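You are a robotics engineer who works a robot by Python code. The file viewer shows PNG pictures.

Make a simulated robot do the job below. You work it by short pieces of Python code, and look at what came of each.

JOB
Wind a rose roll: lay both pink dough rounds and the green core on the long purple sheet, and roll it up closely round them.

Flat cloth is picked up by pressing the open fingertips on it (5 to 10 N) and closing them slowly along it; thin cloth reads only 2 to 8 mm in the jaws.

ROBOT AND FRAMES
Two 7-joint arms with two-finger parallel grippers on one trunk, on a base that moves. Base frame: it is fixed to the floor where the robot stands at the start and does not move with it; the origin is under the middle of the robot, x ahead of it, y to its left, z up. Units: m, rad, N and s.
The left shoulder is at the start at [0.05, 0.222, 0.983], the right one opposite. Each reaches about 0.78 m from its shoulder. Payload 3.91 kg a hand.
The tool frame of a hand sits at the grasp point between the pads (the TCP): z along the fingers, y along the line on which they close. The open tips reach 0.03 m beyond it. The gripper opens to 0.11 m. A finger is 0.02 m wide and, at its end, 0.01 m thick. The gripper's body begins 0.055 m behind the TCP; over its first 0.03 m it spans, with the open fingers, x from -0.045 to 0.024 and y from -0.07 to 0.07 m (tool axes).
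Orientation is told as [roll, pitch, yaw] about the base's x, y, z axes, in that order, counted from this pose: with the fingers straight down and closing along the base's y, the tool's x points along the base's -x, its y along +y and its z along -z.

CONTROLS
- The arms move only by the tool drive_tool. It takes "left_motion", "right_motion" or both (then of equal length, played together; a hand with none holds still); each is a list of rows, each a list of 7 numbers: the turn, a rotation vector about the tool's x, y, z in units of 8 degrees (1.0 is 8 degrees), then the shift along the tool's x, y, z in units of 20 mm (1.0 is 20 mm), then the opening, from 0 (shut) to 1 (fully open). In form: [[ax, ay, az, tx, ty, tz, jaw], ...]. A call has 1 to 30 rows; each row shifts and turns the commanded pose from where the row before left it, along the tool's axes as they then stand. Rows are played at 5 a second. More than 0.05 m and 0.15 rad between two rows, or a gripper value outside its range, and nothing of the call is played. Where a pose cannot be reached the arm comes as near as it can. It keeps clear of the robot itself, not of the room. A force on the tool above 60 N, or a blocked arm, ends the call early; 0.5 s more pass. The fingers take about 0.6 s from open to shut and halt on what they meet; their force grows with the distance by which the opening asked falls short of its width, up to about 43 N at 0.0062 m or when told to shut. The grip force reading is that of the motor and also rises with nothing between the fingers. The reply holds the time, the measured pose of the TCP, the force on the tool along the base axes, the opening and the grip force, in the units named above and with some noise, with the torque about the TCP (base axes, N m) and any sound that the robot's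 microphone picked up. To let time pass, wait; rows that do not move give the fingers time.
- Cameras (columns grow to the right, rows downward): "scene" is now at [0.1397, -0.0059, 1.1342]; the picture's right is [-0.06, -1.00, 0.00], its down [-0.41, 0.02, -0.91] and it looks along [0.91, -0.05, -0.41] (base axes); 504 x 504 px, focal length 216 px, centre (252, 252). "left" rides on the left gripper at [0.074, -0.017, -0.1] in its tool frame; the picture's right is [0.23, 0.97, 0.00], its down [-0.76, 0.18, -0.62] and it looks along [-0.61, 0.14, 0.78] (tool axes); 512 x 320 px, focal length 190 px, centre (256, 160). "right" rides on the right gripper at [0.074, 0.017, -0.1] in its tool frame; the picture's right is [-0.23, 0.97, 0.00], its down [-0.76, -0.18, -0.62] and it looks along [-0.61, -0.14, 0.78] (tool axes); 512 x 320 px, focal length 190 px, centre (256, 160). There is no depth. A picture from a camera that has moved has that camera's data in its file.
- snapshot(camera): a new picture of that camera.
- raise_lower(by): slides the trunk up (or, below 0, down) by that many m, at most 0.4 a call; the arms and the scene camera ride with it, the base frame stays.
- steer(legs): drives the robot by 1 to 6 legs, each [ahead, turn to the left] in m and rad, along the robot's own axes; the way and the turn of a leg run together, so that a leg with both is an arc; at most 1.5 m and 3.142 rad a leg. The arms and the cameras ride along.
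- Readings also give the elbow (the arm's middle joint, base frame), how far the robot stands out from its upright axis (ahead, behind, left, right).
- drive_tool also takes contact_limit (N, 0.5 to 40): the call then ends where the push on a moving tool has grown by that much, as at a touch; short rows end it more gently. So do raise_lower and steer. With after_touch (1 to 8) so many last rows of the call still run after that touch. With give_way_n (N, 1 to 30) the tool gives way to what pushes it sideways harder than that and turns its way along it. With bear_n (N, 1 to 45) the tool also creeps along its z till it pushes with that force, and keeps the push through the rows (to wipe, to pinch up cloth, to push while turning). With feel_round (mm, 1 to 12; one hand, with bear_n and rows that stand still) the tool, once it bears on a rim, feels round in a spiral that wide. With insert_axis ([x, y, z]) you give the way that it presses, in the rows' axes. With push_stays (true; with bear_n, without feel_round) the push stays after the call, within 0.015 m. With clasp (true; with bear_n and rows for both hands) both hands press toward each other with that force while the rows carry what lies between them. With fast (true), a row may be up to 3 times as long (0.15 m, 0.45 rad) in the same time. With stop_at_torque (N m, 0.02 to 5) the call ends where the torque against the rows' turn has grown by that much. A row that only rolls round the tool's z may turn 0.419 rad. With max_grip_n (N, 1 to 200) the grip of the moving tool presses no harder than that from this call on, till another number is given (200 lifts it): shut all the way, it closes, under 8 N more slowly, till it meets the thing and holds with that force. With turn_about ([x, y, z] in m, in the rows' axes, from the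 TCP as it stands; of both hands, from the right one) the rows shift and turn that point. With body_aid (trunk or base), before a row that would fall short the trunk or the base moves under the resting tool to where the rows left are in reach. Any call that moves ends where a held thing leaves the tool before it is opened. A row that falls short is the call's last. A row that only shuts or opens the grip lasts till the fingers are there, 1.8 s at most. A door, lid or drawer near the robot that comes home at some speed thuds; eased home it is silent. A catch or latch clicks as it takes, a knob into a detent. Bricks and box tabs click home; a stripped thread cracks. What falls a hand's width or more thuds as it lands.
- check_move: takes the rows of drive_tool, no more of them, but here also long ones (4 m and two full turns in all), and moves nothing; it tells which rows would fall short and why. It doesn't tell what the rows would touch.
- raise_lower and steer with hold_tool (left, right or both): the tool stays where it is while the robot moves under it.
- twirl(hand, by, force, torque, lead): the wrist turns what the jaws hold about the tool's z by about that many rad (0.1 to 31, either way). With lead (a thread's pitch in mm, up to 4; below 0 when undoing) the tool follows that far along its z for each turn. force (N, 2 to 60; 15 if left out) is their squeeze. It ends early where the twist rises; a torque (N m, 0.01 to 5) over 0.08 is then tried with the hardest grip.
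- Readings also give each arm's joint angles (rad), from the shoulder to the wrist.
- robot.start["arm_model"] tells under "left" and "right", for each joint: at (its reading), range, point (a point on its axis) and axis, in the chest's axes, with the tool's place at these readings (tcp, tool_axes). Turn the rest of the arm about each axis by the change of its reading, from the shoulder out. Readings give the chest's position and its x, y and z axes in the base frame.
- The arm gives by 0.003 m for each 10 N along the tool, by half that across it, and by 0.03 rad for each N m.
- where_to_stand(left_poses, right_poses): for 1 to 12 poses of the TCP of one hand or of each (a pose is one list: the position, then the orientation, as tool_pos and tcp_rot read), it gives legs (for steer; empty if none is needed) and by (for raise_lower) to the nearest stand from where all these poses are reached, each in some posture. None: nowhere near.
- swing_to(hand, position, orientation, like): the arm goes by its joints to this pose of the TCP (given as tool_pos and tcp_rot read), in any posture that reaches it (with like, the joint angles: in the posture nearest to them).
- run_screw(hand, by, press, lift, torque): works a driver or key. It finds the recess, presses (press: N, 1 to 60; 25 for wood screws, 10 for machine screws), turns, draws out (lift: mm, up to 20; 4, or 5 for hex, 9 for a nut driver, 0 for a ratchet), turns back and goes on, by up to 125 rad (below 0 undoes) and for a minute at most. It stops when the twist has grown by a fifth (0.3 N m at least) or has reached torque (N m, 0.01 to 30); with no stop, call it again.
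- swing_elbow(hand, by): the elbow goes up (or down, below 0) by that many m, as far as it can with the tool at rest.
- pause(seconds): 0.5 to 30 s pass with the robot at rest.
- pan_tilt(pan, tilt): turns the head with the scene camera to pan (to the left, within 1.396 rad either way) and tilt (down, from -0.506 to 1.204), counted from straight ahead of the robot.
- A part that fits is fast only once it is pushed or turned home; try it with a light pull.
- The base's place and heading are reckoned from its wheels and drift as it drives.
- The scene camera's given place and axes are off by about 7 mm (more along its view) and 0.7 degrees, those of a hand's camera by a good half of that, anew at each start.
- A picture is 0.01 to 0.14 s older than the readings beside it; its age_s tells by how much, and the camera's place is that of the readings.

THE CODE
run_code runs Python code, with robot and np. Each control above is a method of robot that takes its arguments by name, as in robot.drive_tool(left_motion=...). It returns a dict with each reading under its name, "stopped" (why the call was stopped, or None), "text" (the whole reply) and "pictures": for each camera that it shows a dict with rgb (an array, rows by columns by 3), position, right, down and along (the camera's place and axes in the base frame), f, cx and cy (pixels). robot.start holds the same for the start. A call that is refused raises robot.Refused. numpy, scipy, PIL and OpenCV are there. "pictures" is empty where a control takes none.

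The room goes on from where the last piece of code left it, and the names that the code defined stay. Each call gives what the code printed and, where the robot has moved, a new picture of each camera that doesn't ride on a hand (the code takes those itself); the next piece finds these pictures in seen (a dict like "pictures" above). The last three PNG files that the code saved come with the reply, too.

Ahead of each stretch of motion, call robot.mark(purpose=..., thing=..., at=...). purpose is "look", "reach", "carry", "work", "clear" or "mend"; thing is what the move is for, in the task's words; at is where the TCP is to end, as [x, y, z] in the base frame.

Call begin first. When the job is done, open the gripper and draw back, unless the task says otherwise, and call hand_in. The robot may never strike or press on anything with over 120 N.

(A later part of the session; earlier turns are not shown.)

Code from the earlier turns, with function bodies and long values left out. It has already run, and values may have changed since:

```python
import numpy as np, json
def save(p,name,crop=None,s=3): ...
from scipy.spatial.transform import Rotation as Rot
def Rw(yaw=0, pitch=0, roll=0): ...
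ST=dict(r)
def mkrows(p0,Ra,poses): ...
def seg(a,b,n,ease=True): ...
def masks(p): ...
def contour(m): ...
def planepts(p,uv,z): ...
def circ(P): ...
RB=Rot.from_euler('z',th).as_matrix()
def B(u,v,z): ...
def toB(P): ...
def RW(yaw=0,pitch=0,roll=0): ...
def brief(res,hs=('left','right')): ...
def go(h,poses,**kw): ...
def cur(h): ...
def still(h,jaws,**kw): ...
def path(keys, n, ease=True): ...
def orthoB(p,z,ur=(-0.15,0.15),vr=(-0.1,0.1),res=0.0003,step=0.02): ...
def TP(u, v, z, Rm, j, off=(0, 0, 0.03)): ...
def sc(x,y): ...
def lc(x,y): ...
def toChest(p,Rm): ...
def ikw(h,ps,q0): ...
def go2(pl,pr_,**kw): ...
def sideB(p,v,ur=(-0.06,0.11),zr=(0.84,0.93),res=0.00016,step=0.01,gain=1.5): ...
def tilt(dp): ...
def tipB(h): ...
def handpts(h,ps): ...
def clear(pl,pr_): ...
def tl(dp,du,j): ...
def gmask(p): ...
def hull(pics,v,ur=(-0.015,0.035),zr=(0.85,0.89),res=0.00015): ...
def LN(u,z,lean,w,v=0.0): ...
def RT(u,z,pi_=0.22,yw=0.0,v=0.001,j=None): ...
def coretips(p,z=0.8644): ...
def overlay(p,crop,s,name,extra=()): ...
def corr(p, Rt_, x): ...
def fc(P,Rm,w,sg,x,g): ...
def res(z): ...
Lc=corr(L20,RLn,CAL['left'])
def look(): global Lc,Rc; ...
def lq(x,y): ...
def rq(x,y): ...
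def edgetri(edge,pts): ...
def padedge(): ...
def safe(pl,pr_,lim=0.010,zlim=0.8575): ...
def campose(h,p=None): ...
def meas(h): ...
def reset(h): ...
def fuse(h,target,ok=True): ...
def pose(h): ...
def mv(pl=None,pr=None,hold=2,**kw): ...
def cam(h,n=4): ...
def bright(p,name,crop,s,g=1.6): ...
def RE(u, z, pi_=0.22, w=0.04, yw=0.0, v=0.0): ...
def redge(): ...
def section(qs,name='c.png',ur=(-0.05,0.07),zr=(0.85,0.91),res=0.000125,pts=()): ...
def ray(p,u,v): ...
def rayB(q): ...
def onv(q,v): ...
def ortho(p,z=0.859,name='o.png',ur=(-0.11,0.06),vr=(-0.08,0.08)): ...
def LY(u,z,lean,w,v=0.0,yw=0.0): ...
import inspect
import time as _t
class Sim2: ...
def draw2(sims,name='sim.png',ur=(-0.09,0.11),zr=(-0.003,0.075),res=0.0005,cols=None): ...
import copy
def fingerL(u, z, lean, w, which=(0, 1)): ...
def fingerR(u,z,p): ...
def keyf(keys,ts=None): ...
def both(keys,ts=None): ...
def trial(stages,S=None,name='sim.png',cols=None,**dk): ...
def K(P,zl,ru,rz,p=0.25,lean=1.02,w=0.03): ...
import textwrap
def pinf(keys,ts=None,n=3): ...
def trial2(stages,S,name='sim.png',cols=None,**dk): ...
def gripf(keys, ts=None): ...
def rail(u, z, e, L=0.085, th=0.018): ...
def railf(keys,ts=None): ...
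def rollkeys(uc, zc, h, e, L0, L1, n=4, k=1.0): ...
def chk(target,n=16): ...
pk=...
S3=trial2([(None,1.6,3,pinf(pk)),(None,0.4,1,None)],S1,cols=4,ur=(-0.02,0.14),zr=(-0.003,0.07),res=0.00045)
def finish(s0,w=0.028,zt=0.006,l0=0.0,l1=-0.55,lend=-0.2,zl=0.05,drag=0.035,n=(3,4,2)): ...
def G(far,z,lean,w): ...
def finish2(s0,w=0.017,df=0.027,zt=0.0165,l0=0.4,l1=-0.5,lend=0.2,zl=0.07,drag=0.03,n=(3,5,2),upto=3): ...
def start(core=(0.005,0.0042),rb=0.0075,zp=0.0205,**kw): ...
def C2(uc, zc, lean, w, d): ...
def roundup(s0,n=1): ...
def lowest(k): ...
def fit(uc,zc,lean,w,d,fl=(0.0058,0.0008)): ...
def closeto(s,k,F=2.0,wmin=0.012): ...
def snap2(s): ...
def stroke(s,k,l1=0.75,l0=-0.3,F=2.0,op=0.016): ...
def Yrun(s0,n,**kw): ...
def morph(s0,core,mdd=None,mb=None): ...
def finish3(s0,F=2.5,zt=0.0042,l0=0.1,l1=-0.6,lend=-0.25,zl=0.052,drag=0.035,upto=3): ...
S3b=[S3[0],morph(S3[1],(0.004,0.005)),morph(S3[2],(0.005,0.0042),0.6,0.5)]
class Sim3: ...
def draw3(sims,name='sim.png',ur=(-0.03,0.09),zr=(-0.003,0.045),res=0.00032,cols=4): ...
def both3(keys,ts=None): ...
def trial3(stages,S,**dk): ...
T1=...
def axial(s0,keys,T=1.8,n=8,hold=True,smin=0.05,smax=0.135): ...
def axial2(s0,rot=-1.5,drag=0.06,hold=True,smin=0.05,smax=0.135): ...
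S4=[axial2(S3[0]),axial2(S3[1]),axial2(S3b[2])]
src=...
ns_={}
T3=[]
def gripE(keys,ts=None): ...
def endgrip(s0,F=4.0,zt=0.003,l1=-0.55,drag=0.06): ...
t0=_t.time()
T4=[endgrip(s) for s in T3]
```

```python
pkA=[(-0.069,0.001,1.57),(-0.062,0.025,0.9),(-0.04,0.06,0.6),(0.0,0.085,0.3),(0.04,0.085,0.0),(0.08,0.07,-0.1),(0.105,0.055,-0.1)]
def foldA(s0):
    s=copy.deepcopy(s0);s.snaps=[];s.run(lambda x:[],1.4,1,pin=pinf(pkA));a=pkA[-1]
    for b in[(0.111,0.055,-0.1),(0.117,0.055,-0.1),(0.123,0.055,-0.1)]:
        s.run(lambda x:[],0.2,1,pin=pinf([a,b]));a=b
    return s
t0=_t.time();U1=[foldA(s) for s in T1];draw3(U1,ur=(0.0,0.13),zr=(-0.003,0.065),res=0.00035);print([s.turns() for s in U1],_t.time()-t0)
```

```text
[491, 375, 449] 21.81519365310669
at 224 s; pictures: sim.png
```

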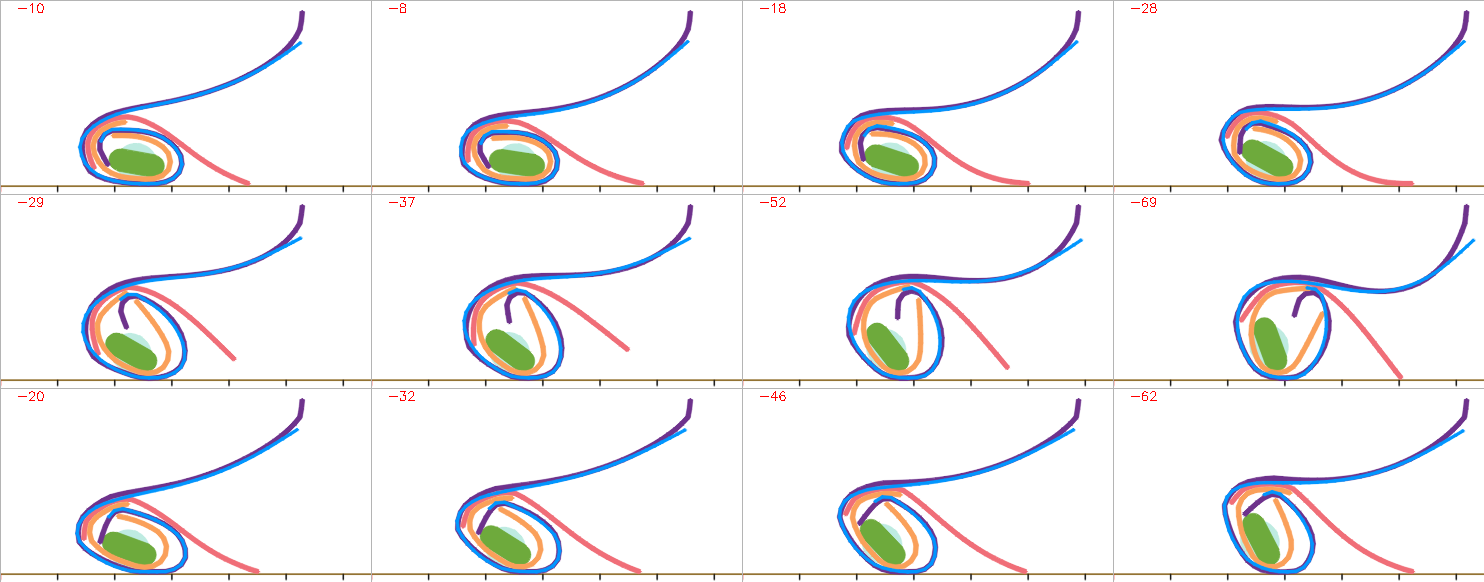

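```python
ZB=0.8545
def SP(h,uc,v,w,lam=0.8,phi=0.0,du=0.0,dz=0.0,zc=0.864,zt=0.8555,ph0=0.0):
    # side pinch: lower tip corner at (uc,v,zt); then turned by phi about the roll's axis and shifted
    R1=Rot.from_rotvec([0,-ph0,0]).as_matrix()@Rot.from_rotvec([-lam if h=='left' else lam,0,0]).as_matrix()@Rw(np.pi/2 if h=='left' else -np.pi/2,0,0)
    p=np.array([uc,v,zt])-R1@np.array([-0.009,0,0.03]);Q=Rot.from_rotvec([0,-phi,0]).as_matrix();c=np.array([uc,0,zc])
    p=c+Q@(p-c)+[du,0,dz];return (B(*p),RB@Q@R1,w/0.11)
def chk2(Ls,Rs,ns):
    pl=[];pr=[];a=cur('left');b=cur('right')
    for l_,r_,n in zip(Ls,Rs,ns): pl+=seg(a,l_,n,False);pr+=seg(b,r_,n,False);a=l_;b=r_
    return robot.check_move(left_motion=mkrows(*pose('left'),pl),right_motion=mkrows(*pose('right'),pr))['text']
print(ST["right joints allow a turn about the tool's z of"],ST["left joints allow a turn about the tool's z of"])
uc=-0.01
for lam in(0.6,0.8,1.0):
  for ph in(-0.8,-1.2):
    st=[dict(w=0.05,dz=0.05),dict(w=0.02),dict(w=0.02,phi=ph,du=-0.04,dz=0.07),dict(w=0.02,phi=ph,du=0.02,dz=0.02),dict(w=0.02,du=0.02,dz=0.003)]
    Ls=[LN(-0.05,0.92,0.3,0.03,0.05)]+[SP('left',uc,0.044,lam=lam,**k) for k in st];Rs=[RE(0.02,0.93,0.2,0.04,0.5,-0.12)]+[SP('right',uc,-0.048,lam=lam,**k) for k in st]
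    print(lam,ph,chk2(Ls,Rs,[4,6,2,6,3,6])[:420].replace('\n',' '), [round(clear(a,b)[0],3) for a,b in zip(Ls,Rs)],[clear(a,b)[2] for a,b in zip(Ls,Rs)])
```

```text
[2.443, -3.84] [2.094, -3.142]
0.6 -0.8 every row is in reach [0.033, 0.05, 0.05, 0.05, 0.05, 0.05] [0.917, 0.9049, 0.8549, 0.9133, 0.8633, 0.8579]
0.6 -1.2 left hand would fall short: row 21 (row 21: joint 6 at its end (1 is at the shoulder); short by 0.009 m and 0.017 rad; another posture of the arm reaches the last pose; with body_aid the robot looks for a place from which the rows are in reach) right hand would fall short: row 21 (row 21: joint 6 at its end (1 is at the shoulder); short by 0.022 m and 0.0 rad; another posture of the arm reaches the last pose; with bo [0.033, 0.05, 0.05, 0.05, 0.05, 0.05] [0.917, 0.9049, 0.8549, 0.888, 0.838, 0.8579]
0.8 -0.8 every row is in reach [0.033, 0.066, 0.066, 0.066, 0.066, 0.066] [0.917, 0.9048, 0.8548, 0.9116, 0.8616, 0.8578]
0.8 -1.2 every row is in reach [0.033, 0.066, 0.066, 0.066, 0.066, 0.066] [0.917, 0.9048, 0.8548, 0.8832, 0.8332, 0.8578]
1.0 -0.8 every row is in reach [0.033, 0.071, 0.071, 0.071, 0.071, 0.071] [0.917, 0.9047, 0.8547, 0.9011, 0.8511, 0.8577]
1.0 -1.2 every row is in reach [0.033, 0.071, 0.071, 0.071, 0.071, 0.071] [0.917, 0.9047, 0.8547, 0.8777, 0.8277, 0.8577]
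at 224 s; pictures: scene
```

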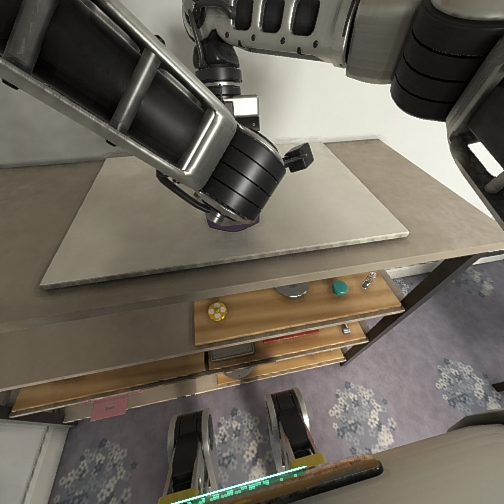

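```python
pl=path([cur('left'),LY(0.010,0.8692,1.02,0.03,-0.0015,-0.02),LY(-0.004,0.8705,1.0,0.03,-0.002,-0.01)],5)
robot.mark(purpose='clear',thing='purple sheet',at=[float(x) for x in pl[-1][0]])
pr=[RE(0.0215,0.8755,0.32,0.04,-0.04,-0.001)]*5
safe(pl,pr,lim=0.006,zlim=0.8565)
mv(pl,None)
look()
```

```text
clearance 0.0092 lowest 0.8607 every row is in reach
t 225.9 stopped None
left residual [-0.0008  0.0018  0.0005]
left F [-0.63  0.05  0.06] w 0.0301
right residual [ 0.001  -0.0003  0.0001]
right F [0.09 0.17 0.95] w 0.0399
pad edge [-0.0042 -0.0014  0.8706] tipL [ 0.0039 -0.0015  0.8833] tipR [ 0.0304 -0.0016  0.8728]
tips L [array([ 0.0346, -0.06  ]), array([0.0324, 0.069 ])] R [array([ 0.0312, -0.0606]), array([0.0215, 0.0645])]
at 226 s; pictures: scene, a.png, b.png
```

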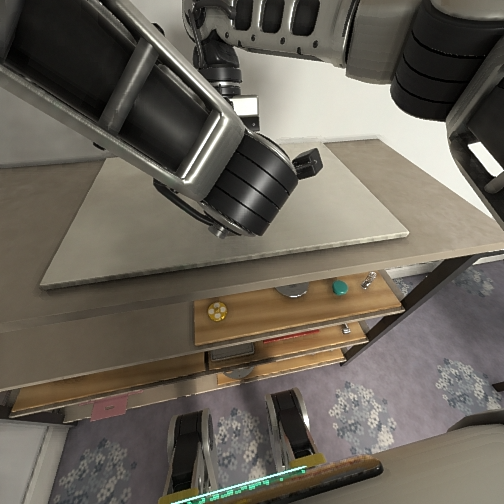

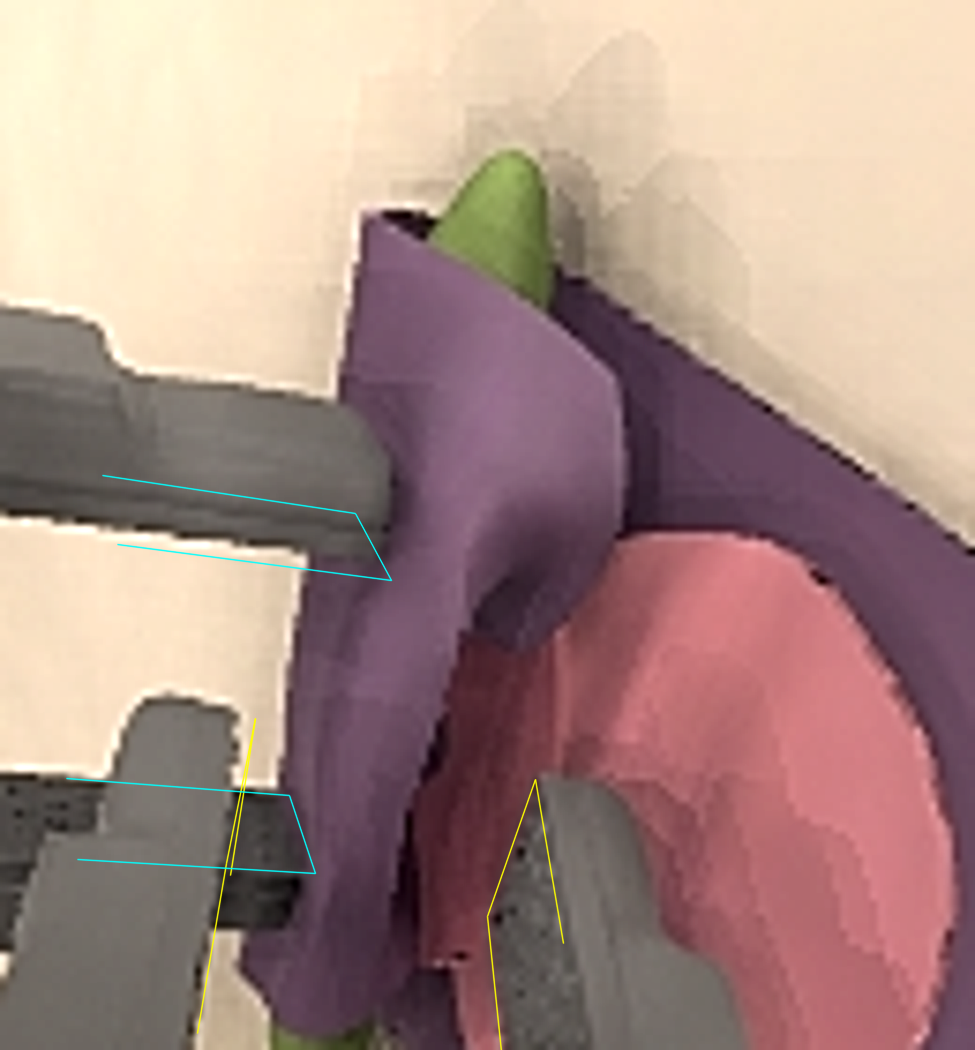

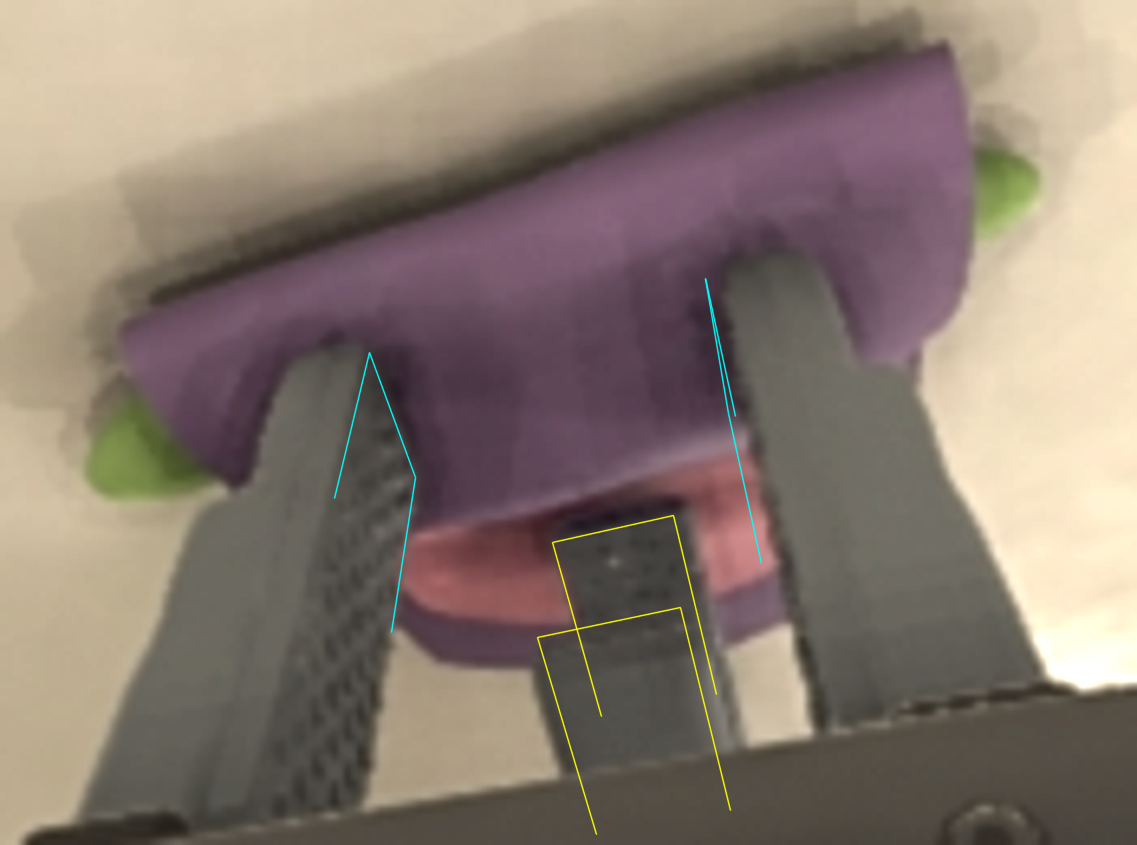

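```python
def LF(u,z,lean,w,v=0.0,yw=0.0):
    Rm=Rot.from_rotvec([0,0,yw]).as_matrix()@RW(np.pi/2,-lean)
    return TP(u,v,z,Rm,w/0.11,off=(0,-w/2,0.03))
def faredge():
    p,Rm=pose('left');return toB(p+Rm@np.array([0,-ST['left_width']/2,0.03]))
pl=path([cur('left'),LF(-0.025,0.897,0.75,0.03,-0.003),LF(-0.052,0.885,0.28,0.03,-0.004),LF(-0.061,0.870,-0.03,0.03,-0.004)],11)
robot.mark(purpose='reach',thing='purple sheet',at=[float(x) for x in pl[-1][0]])
pr=[cur('right')]*len(pl)
safe(pl,pr,lim=0.008,zlim=0.862)
mv(pl,None)
look();print(faredge())
ortho(Lc,z=0.8555,name='o.png',ur=(-0.17,0.03),vr=(-0.08,0.08))
save(Lc,'l.png',s=2.5)
```

```text
clearance 0.0179 lowest 0.8638 every row is in reach
t 228.6 stopped None
left residual [ 0.      0.0003 -0.    ]
left F [0.26 0.48 0.19] w 0.0301
right residual [ 0.0007 -0.0003  0.0002]
right F [ 0.16 -0.    0.  ] w 0.0399
pad edge [-0.091  -0.004   0.8709] tipL [-0.076  -0.004   0.8704] tipR [ 0.0306 -0.0017  0.8729]
tips L [array([ 0.0358, -0.0583]), array([0.0313, 0.0714])] R [array([ 0.0319, -0.0607]), array([0.0216, 0.0644])]
[-0.061 -0.004  0.87 ]
at 229 s; pictures: scene, b.png, o.png, l.png
```

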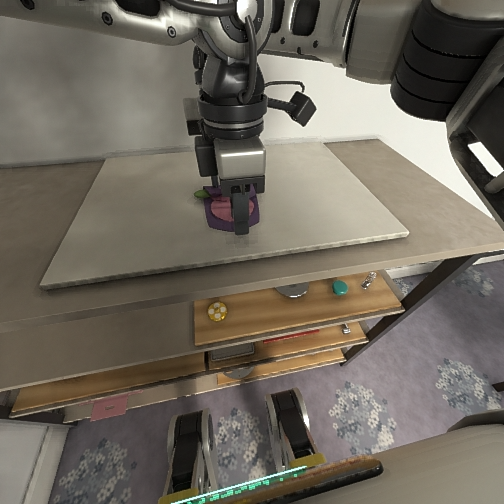

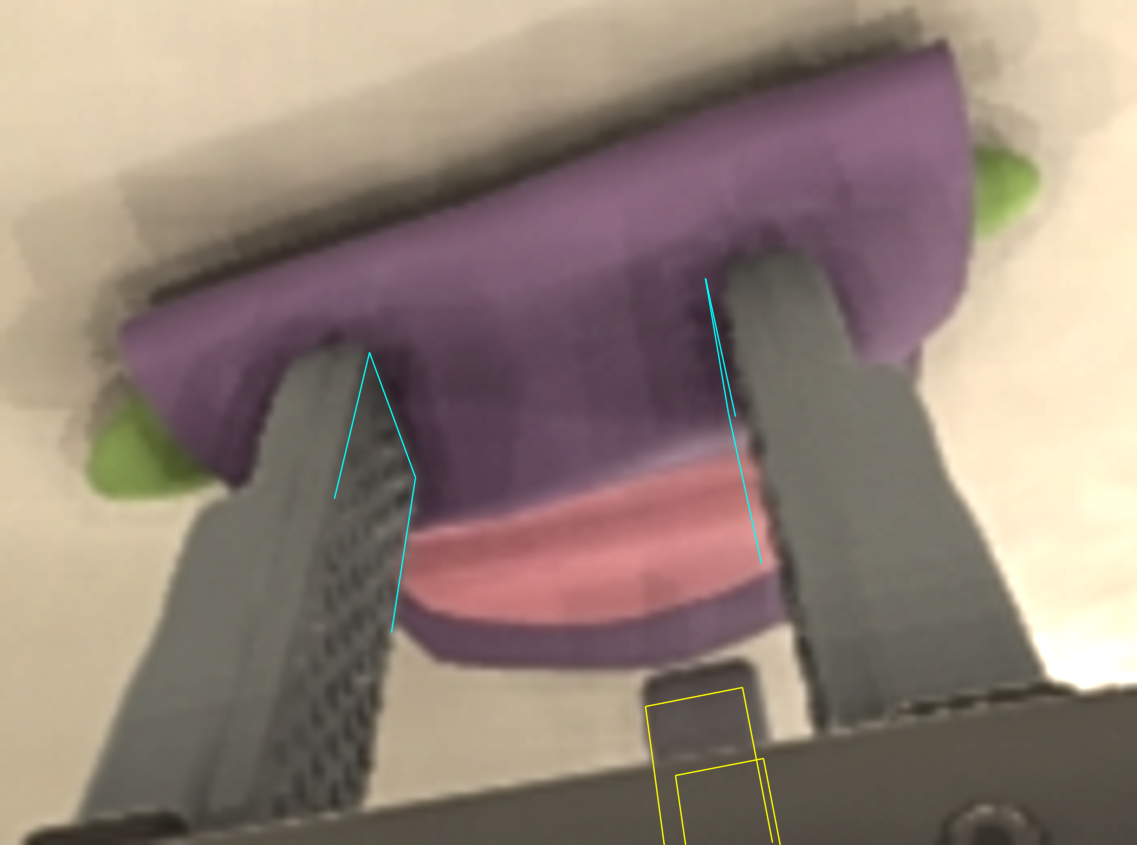

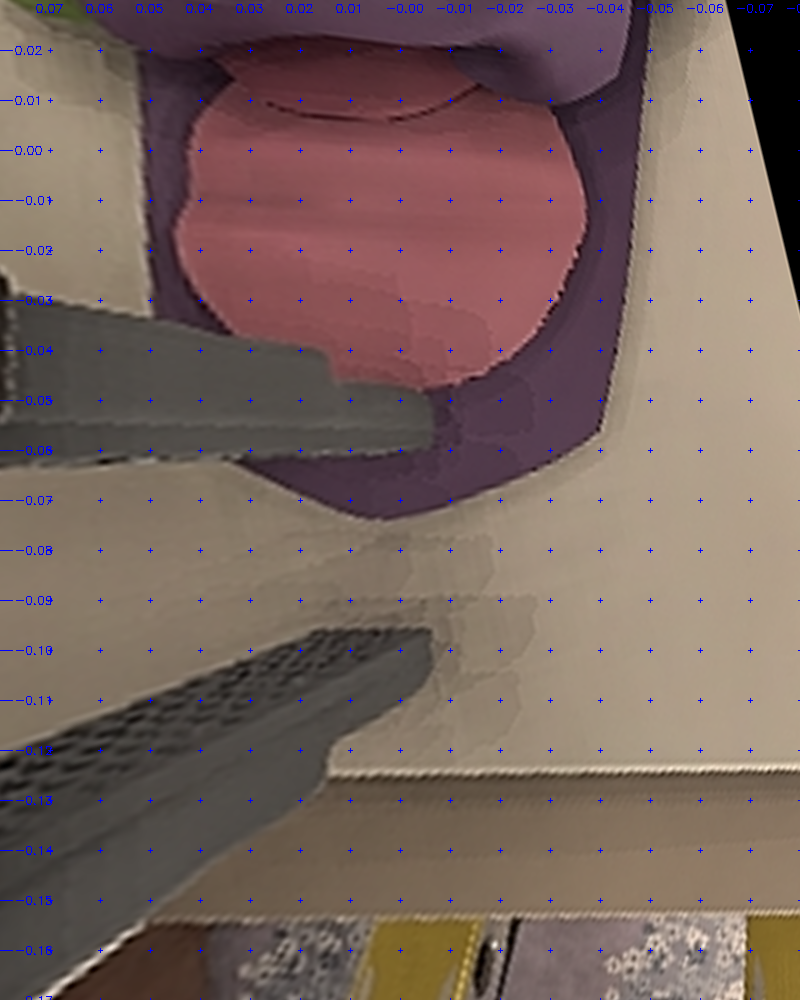

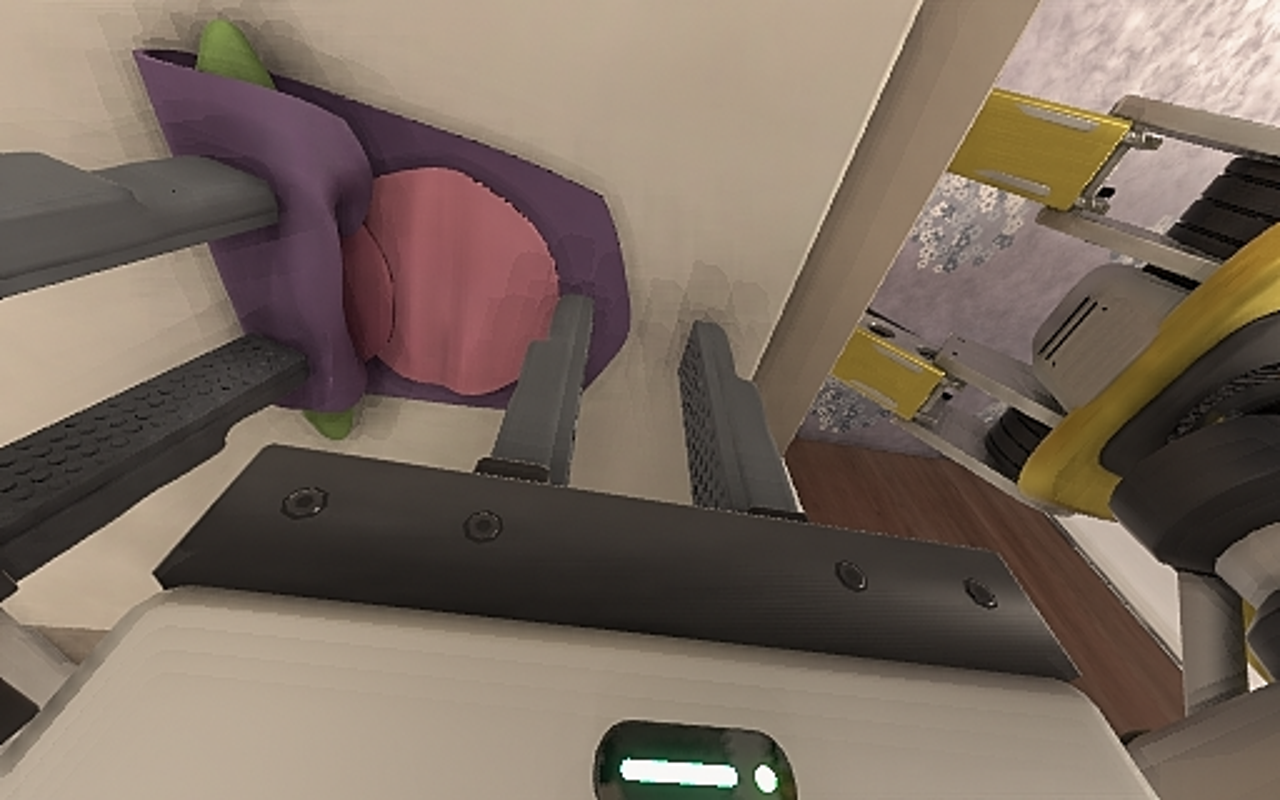

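```python
robot.mark(purpose='reach',thing='purple sheet',at=[float(x) for x in LF(-0.060,0.856,-0.03,0.03,0.003)[0]])
pl=path([cur('left'),LF(-0.0603,0.862,-0.03,0.03,0.002),LF(-0.060,0.8568,-0.03,0.03,0.003)],4)
r=mv(pl,None,hold=2);print(faredge())
robot.mark(purpose='work',thing='purple sheet',at=[float(x) for x in LF(-0.076,0.856,-0.03,0.03,0.003)[0]])
z0=faredge()[2]
pl=[LF(-0.060,z0,-0.03,0.03,0.003)]*3+seg(LF(-0.060,z0,-0.03,0.03,0.003),LF(-0.074,z0,-0.03,0.03,0.003),5)
r=mv(pl,None,hold=2,bear_n=3.0);print(faredge())
look();save(Lc,'l.png',crop=(20,0,340,200),s=4)
```

```text
t 229.9 stopped None
left residual [-0.0003 -0.0018  0.0012]
left F [-0.22  0.52  1.69] w 0.0301
right residual [ 0.0004 -0.0001  0.0001]
right F [0.4  0.13 0.64] w 0.0399
pad edge [-0.0901  0.0024  0.8581] tipL [-0.0751  0.0024  0.8576] tipR [ 0.0307 -0.0017  0.8729]
[-0.0601  0.0024  0.8572]
t 232.1 stopped None
left F [2.12 0.05 2.16] w 0.0301
right residual [ 0.0003 -0.0001 -0.    ]
right F [0.39 0.31 0.46] w 0.0399
pad edge [-0.1041  0.0022  0.8566] tipL [-0.0891  0.0022  0.8562] tipR [ 0.0308 -0.0017  0.8729]
[-0.074   0.0023  0.8559]
tips L [array([ 0.031 , -0.0538]), array([0.0305, 0.0704])] R [array([ 0.0307, -0.0608]), array([0.0198, 0.0638])]
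at 232 s; pictures: scene, a.png, b.png, l.png
```

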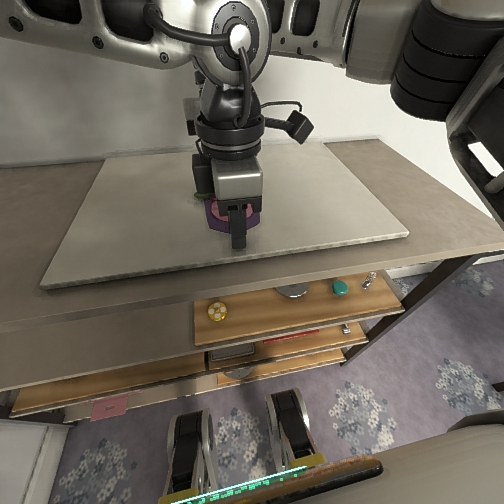

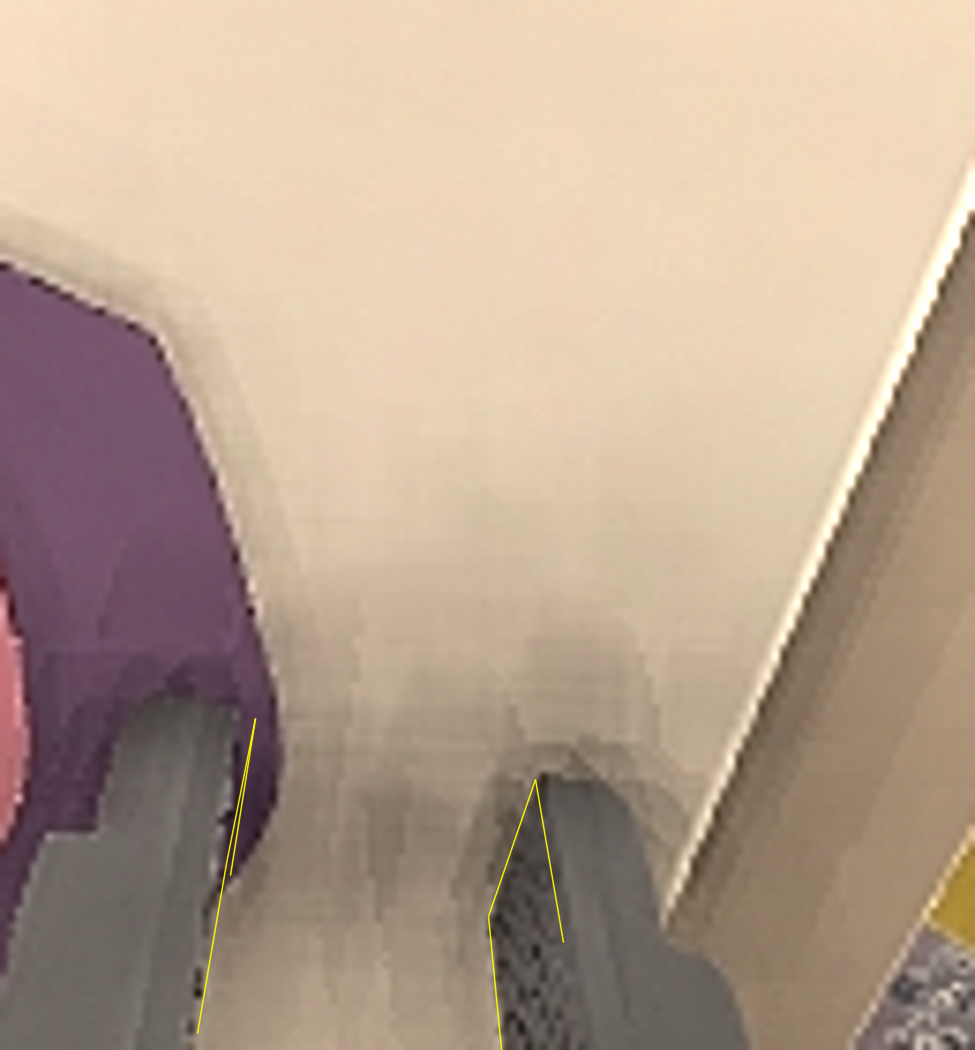

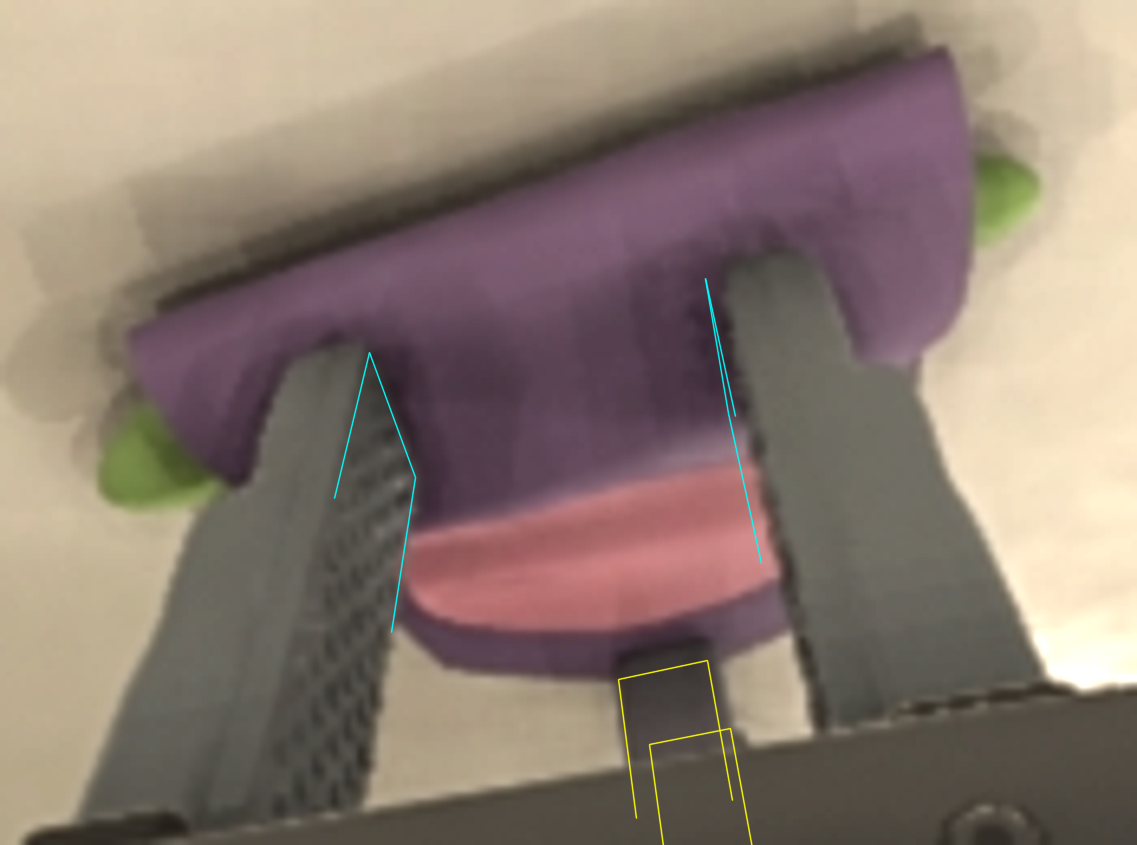

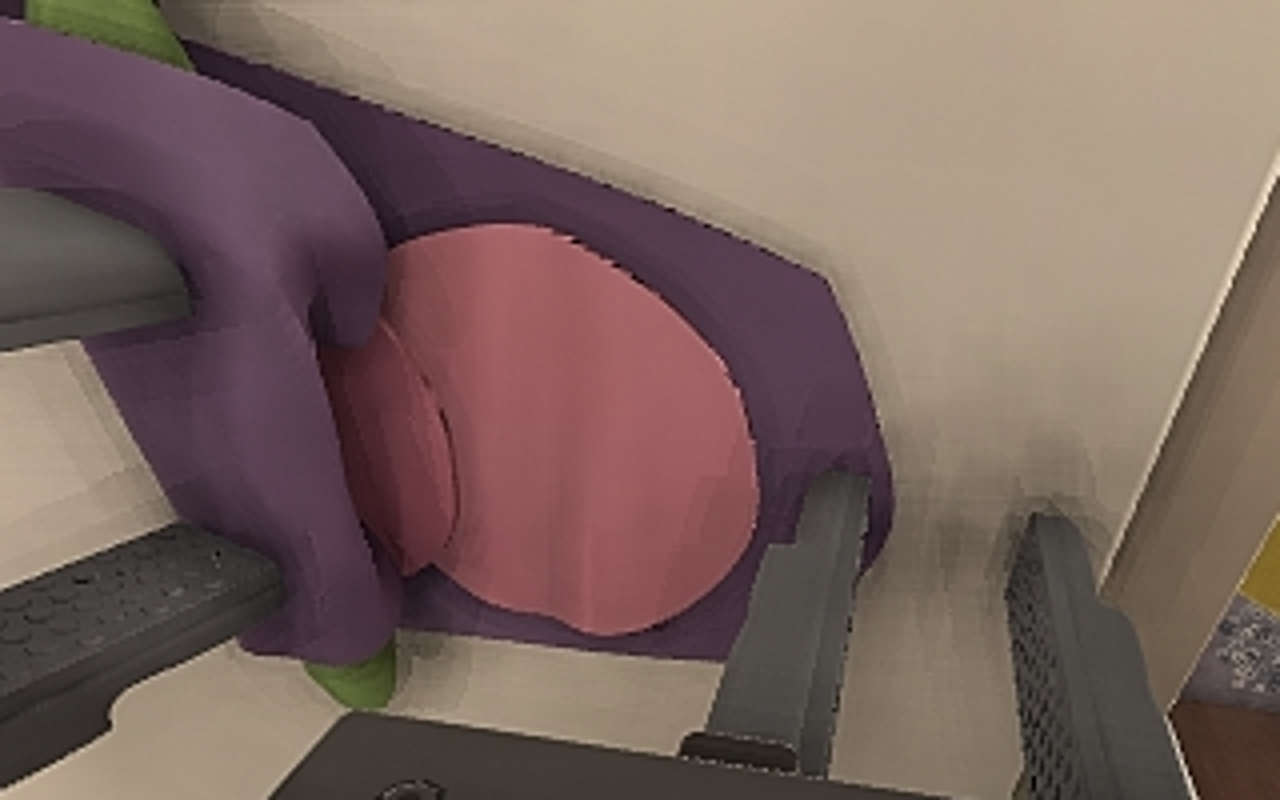

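```python
ortho(Lc,z=0.8558,name='o.png',ur=(-0.13,0.04),vr=(-0.08,0.08))
PAR=[dict(Bs=1.5e-5,ky=75,mdd=0.8,mb=0.8),dict(Bs=3e-5,ky=50,mdd=0.4,mb=0.8),dict(Bs=3e-5,ky=50,mdd=0.8,mb=0.8)]
t0=_t.time();V1=[]
for kw in PAR:
    s=Sim3(**kw);RR=lambda u,z:[q+1.0 for q in fingerR(u,z,0.32)]
    s.run(lambda x:RR(0.0215,0.025-0.004*min(1,2*x)),0.25,1)
    s.run(lambda x:RR(0.0215,0.021),0.7,2,pin=pinf([(-0.069,0.001,1.57),(-0.080,0.006,1.2),(-0.088,0.012,0.9)]))
    s.run(lambda x:RR(0.0215+0.01*x,0.021+0.03*x),0.4,1,pin=pinf([(-0.088,0.012,0.9),(-0.088,0.012,0.9)]));V1.append(s)
draw3(V1,ur=(-0.04,0.07),zr=(-0.003,0.045),res=0.0003);print(_t.time()-t0)
```

```text
15.208168745040894
at 232 s; pictures: o.png, sim.png
```

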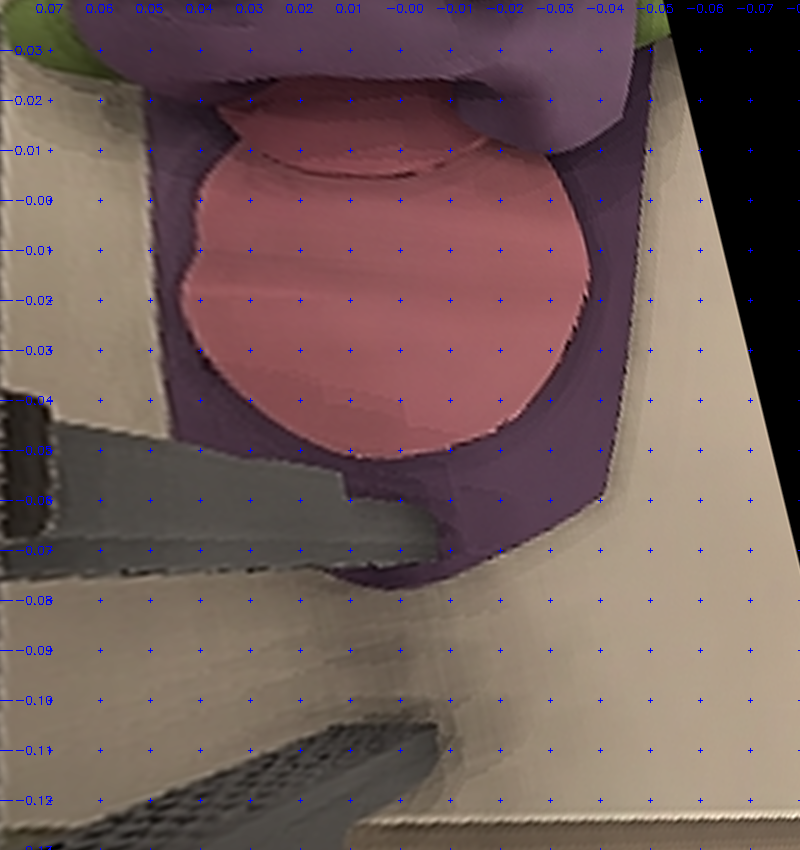

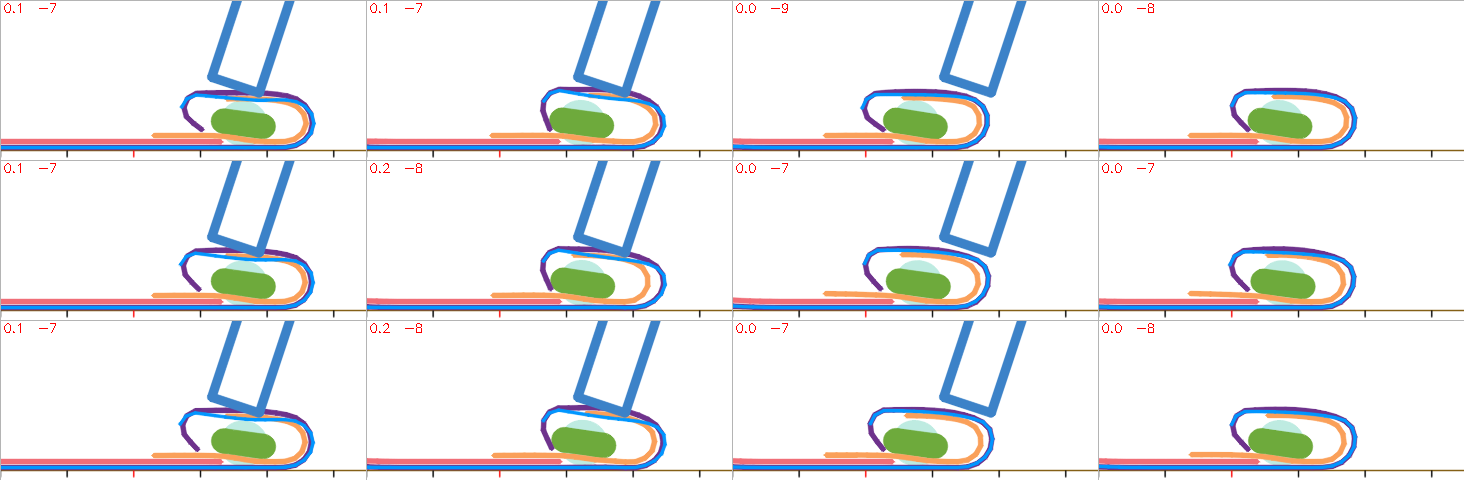

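```python
def pkrel(tip,ext=0.0):
    # pin path from the tail tip's place on the board
    o=tip+0.0755
    return [(u+o+e*ext,z,l) for (u,z,l),e in zip([(-0.062,0.025,0.9),(-0.04,0.06,0.6),(0.0,0.083,0.3),(0.04,0.076,0.0),(0.08,0.052,-0.1),(0.102,0.026,-0.1),(0.112,0.012,-0.1)],[0,0,0,0.3,0.7,1,1])]
t0=_t.time();V2=[]
for s0 in V1:
    s=copy.deepcopy(s0);s.snaps=[];keys=[(-0.088,0.012,0.9)]+pkrel(-0.0955,-0.004)
    s.run(lambda x:[],1.6,7,pin=pinf(keys));s.run(lambda x:[],0.35,1);V2.append(s)
draw3(V2,ur=(-0.04,0.11),zr=(-0.003,0.06),res=0.0004);print([s.turns() for s in V2],_t.time()-t0)
```

```text
[562, 558, 553] 24.771195650100708
at 232 s; pictures: sim.png
```

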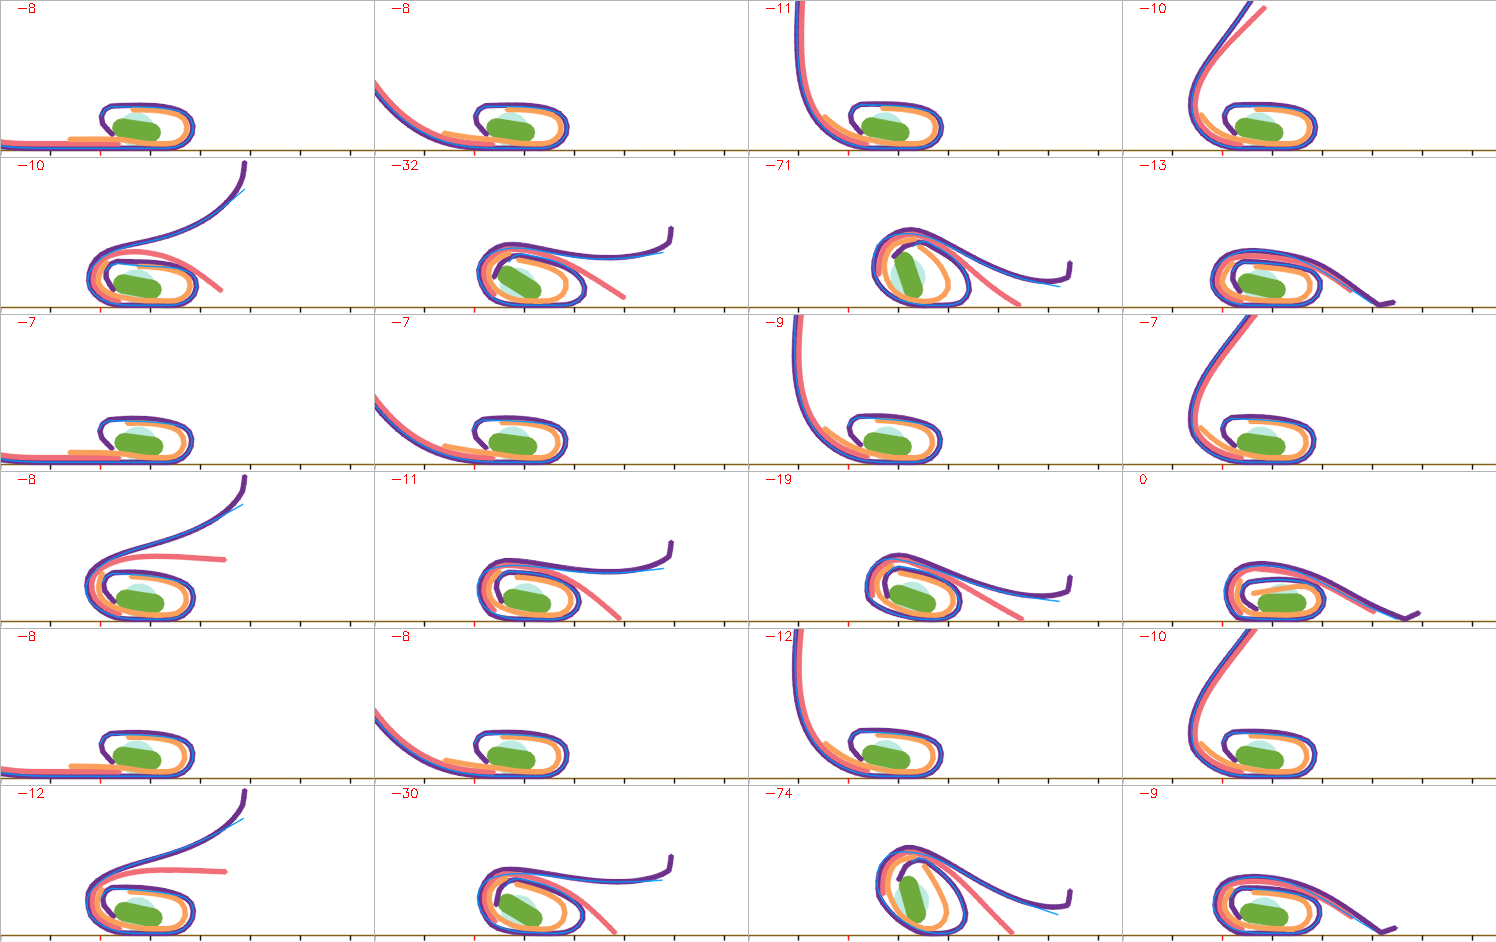

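```python
robot.mark(purpose='work',thing='purple sheet',at=[float(x) for x in RE(0.0345,0.875,0.32,0.04,-0.03,-0.001)[0]])
pr=path([cur('right'),RE(0.0235,0.8747,0.32,0.04,-0.04,-0.001),RE(0.0345,0.8747,0.32,0.04,-0.02,-0.001)],6)
pl=[LF(-0.074,0.859,-0.01,0.03,0.002),LF(-0.0715,0.861,0.02,0.026,0.002),LF(-0.068,0.861,0.05,0.022,0.0015),LF(-0.066,0.8595,0.07,0.018,0.001),LF(-0.066,0.8575,0.07,0.018,0.001),LF(-0.066,0.8566,0.07,0.018,0.001)]
safe(pl,pr,lim=0.008,zlim=0.854)
r=mv(pl,pr,hold=3);print(faredge(),redge())
look();save(Lc,'l.png',crop=(20,0,340,200),s=4)
```

```text
clearance 0.0345 lowest 0.8546 every row is in reach
t 234.0 stopped None
left residual [-0.0004 -0.0003  0.    ]
left F [1.24 0.03 2.28] w 0.0182
right residual [-0.0013 -0.0009 -0.0007]
right F [-0.14  0.1   0.41] w 0.0399
pad edge [-0.0843  0.0008  0.8554] tipL [-0.0752  0.0008  0.856 ] tipR [ 0.0426 -0.0015  0.8716]
[-0.0661  0.0007  0.8566] [ 0.0341 -0.0013  0.8745]
tips L [array([ 0.035 , -0.0581]), array([0.0294, 0.0701])] R [array([ 0.0295, -0.0612]), array([0.0178, 0.065 ])]
at 234 s; pictures: scene, a.png, b.png, l.png
```

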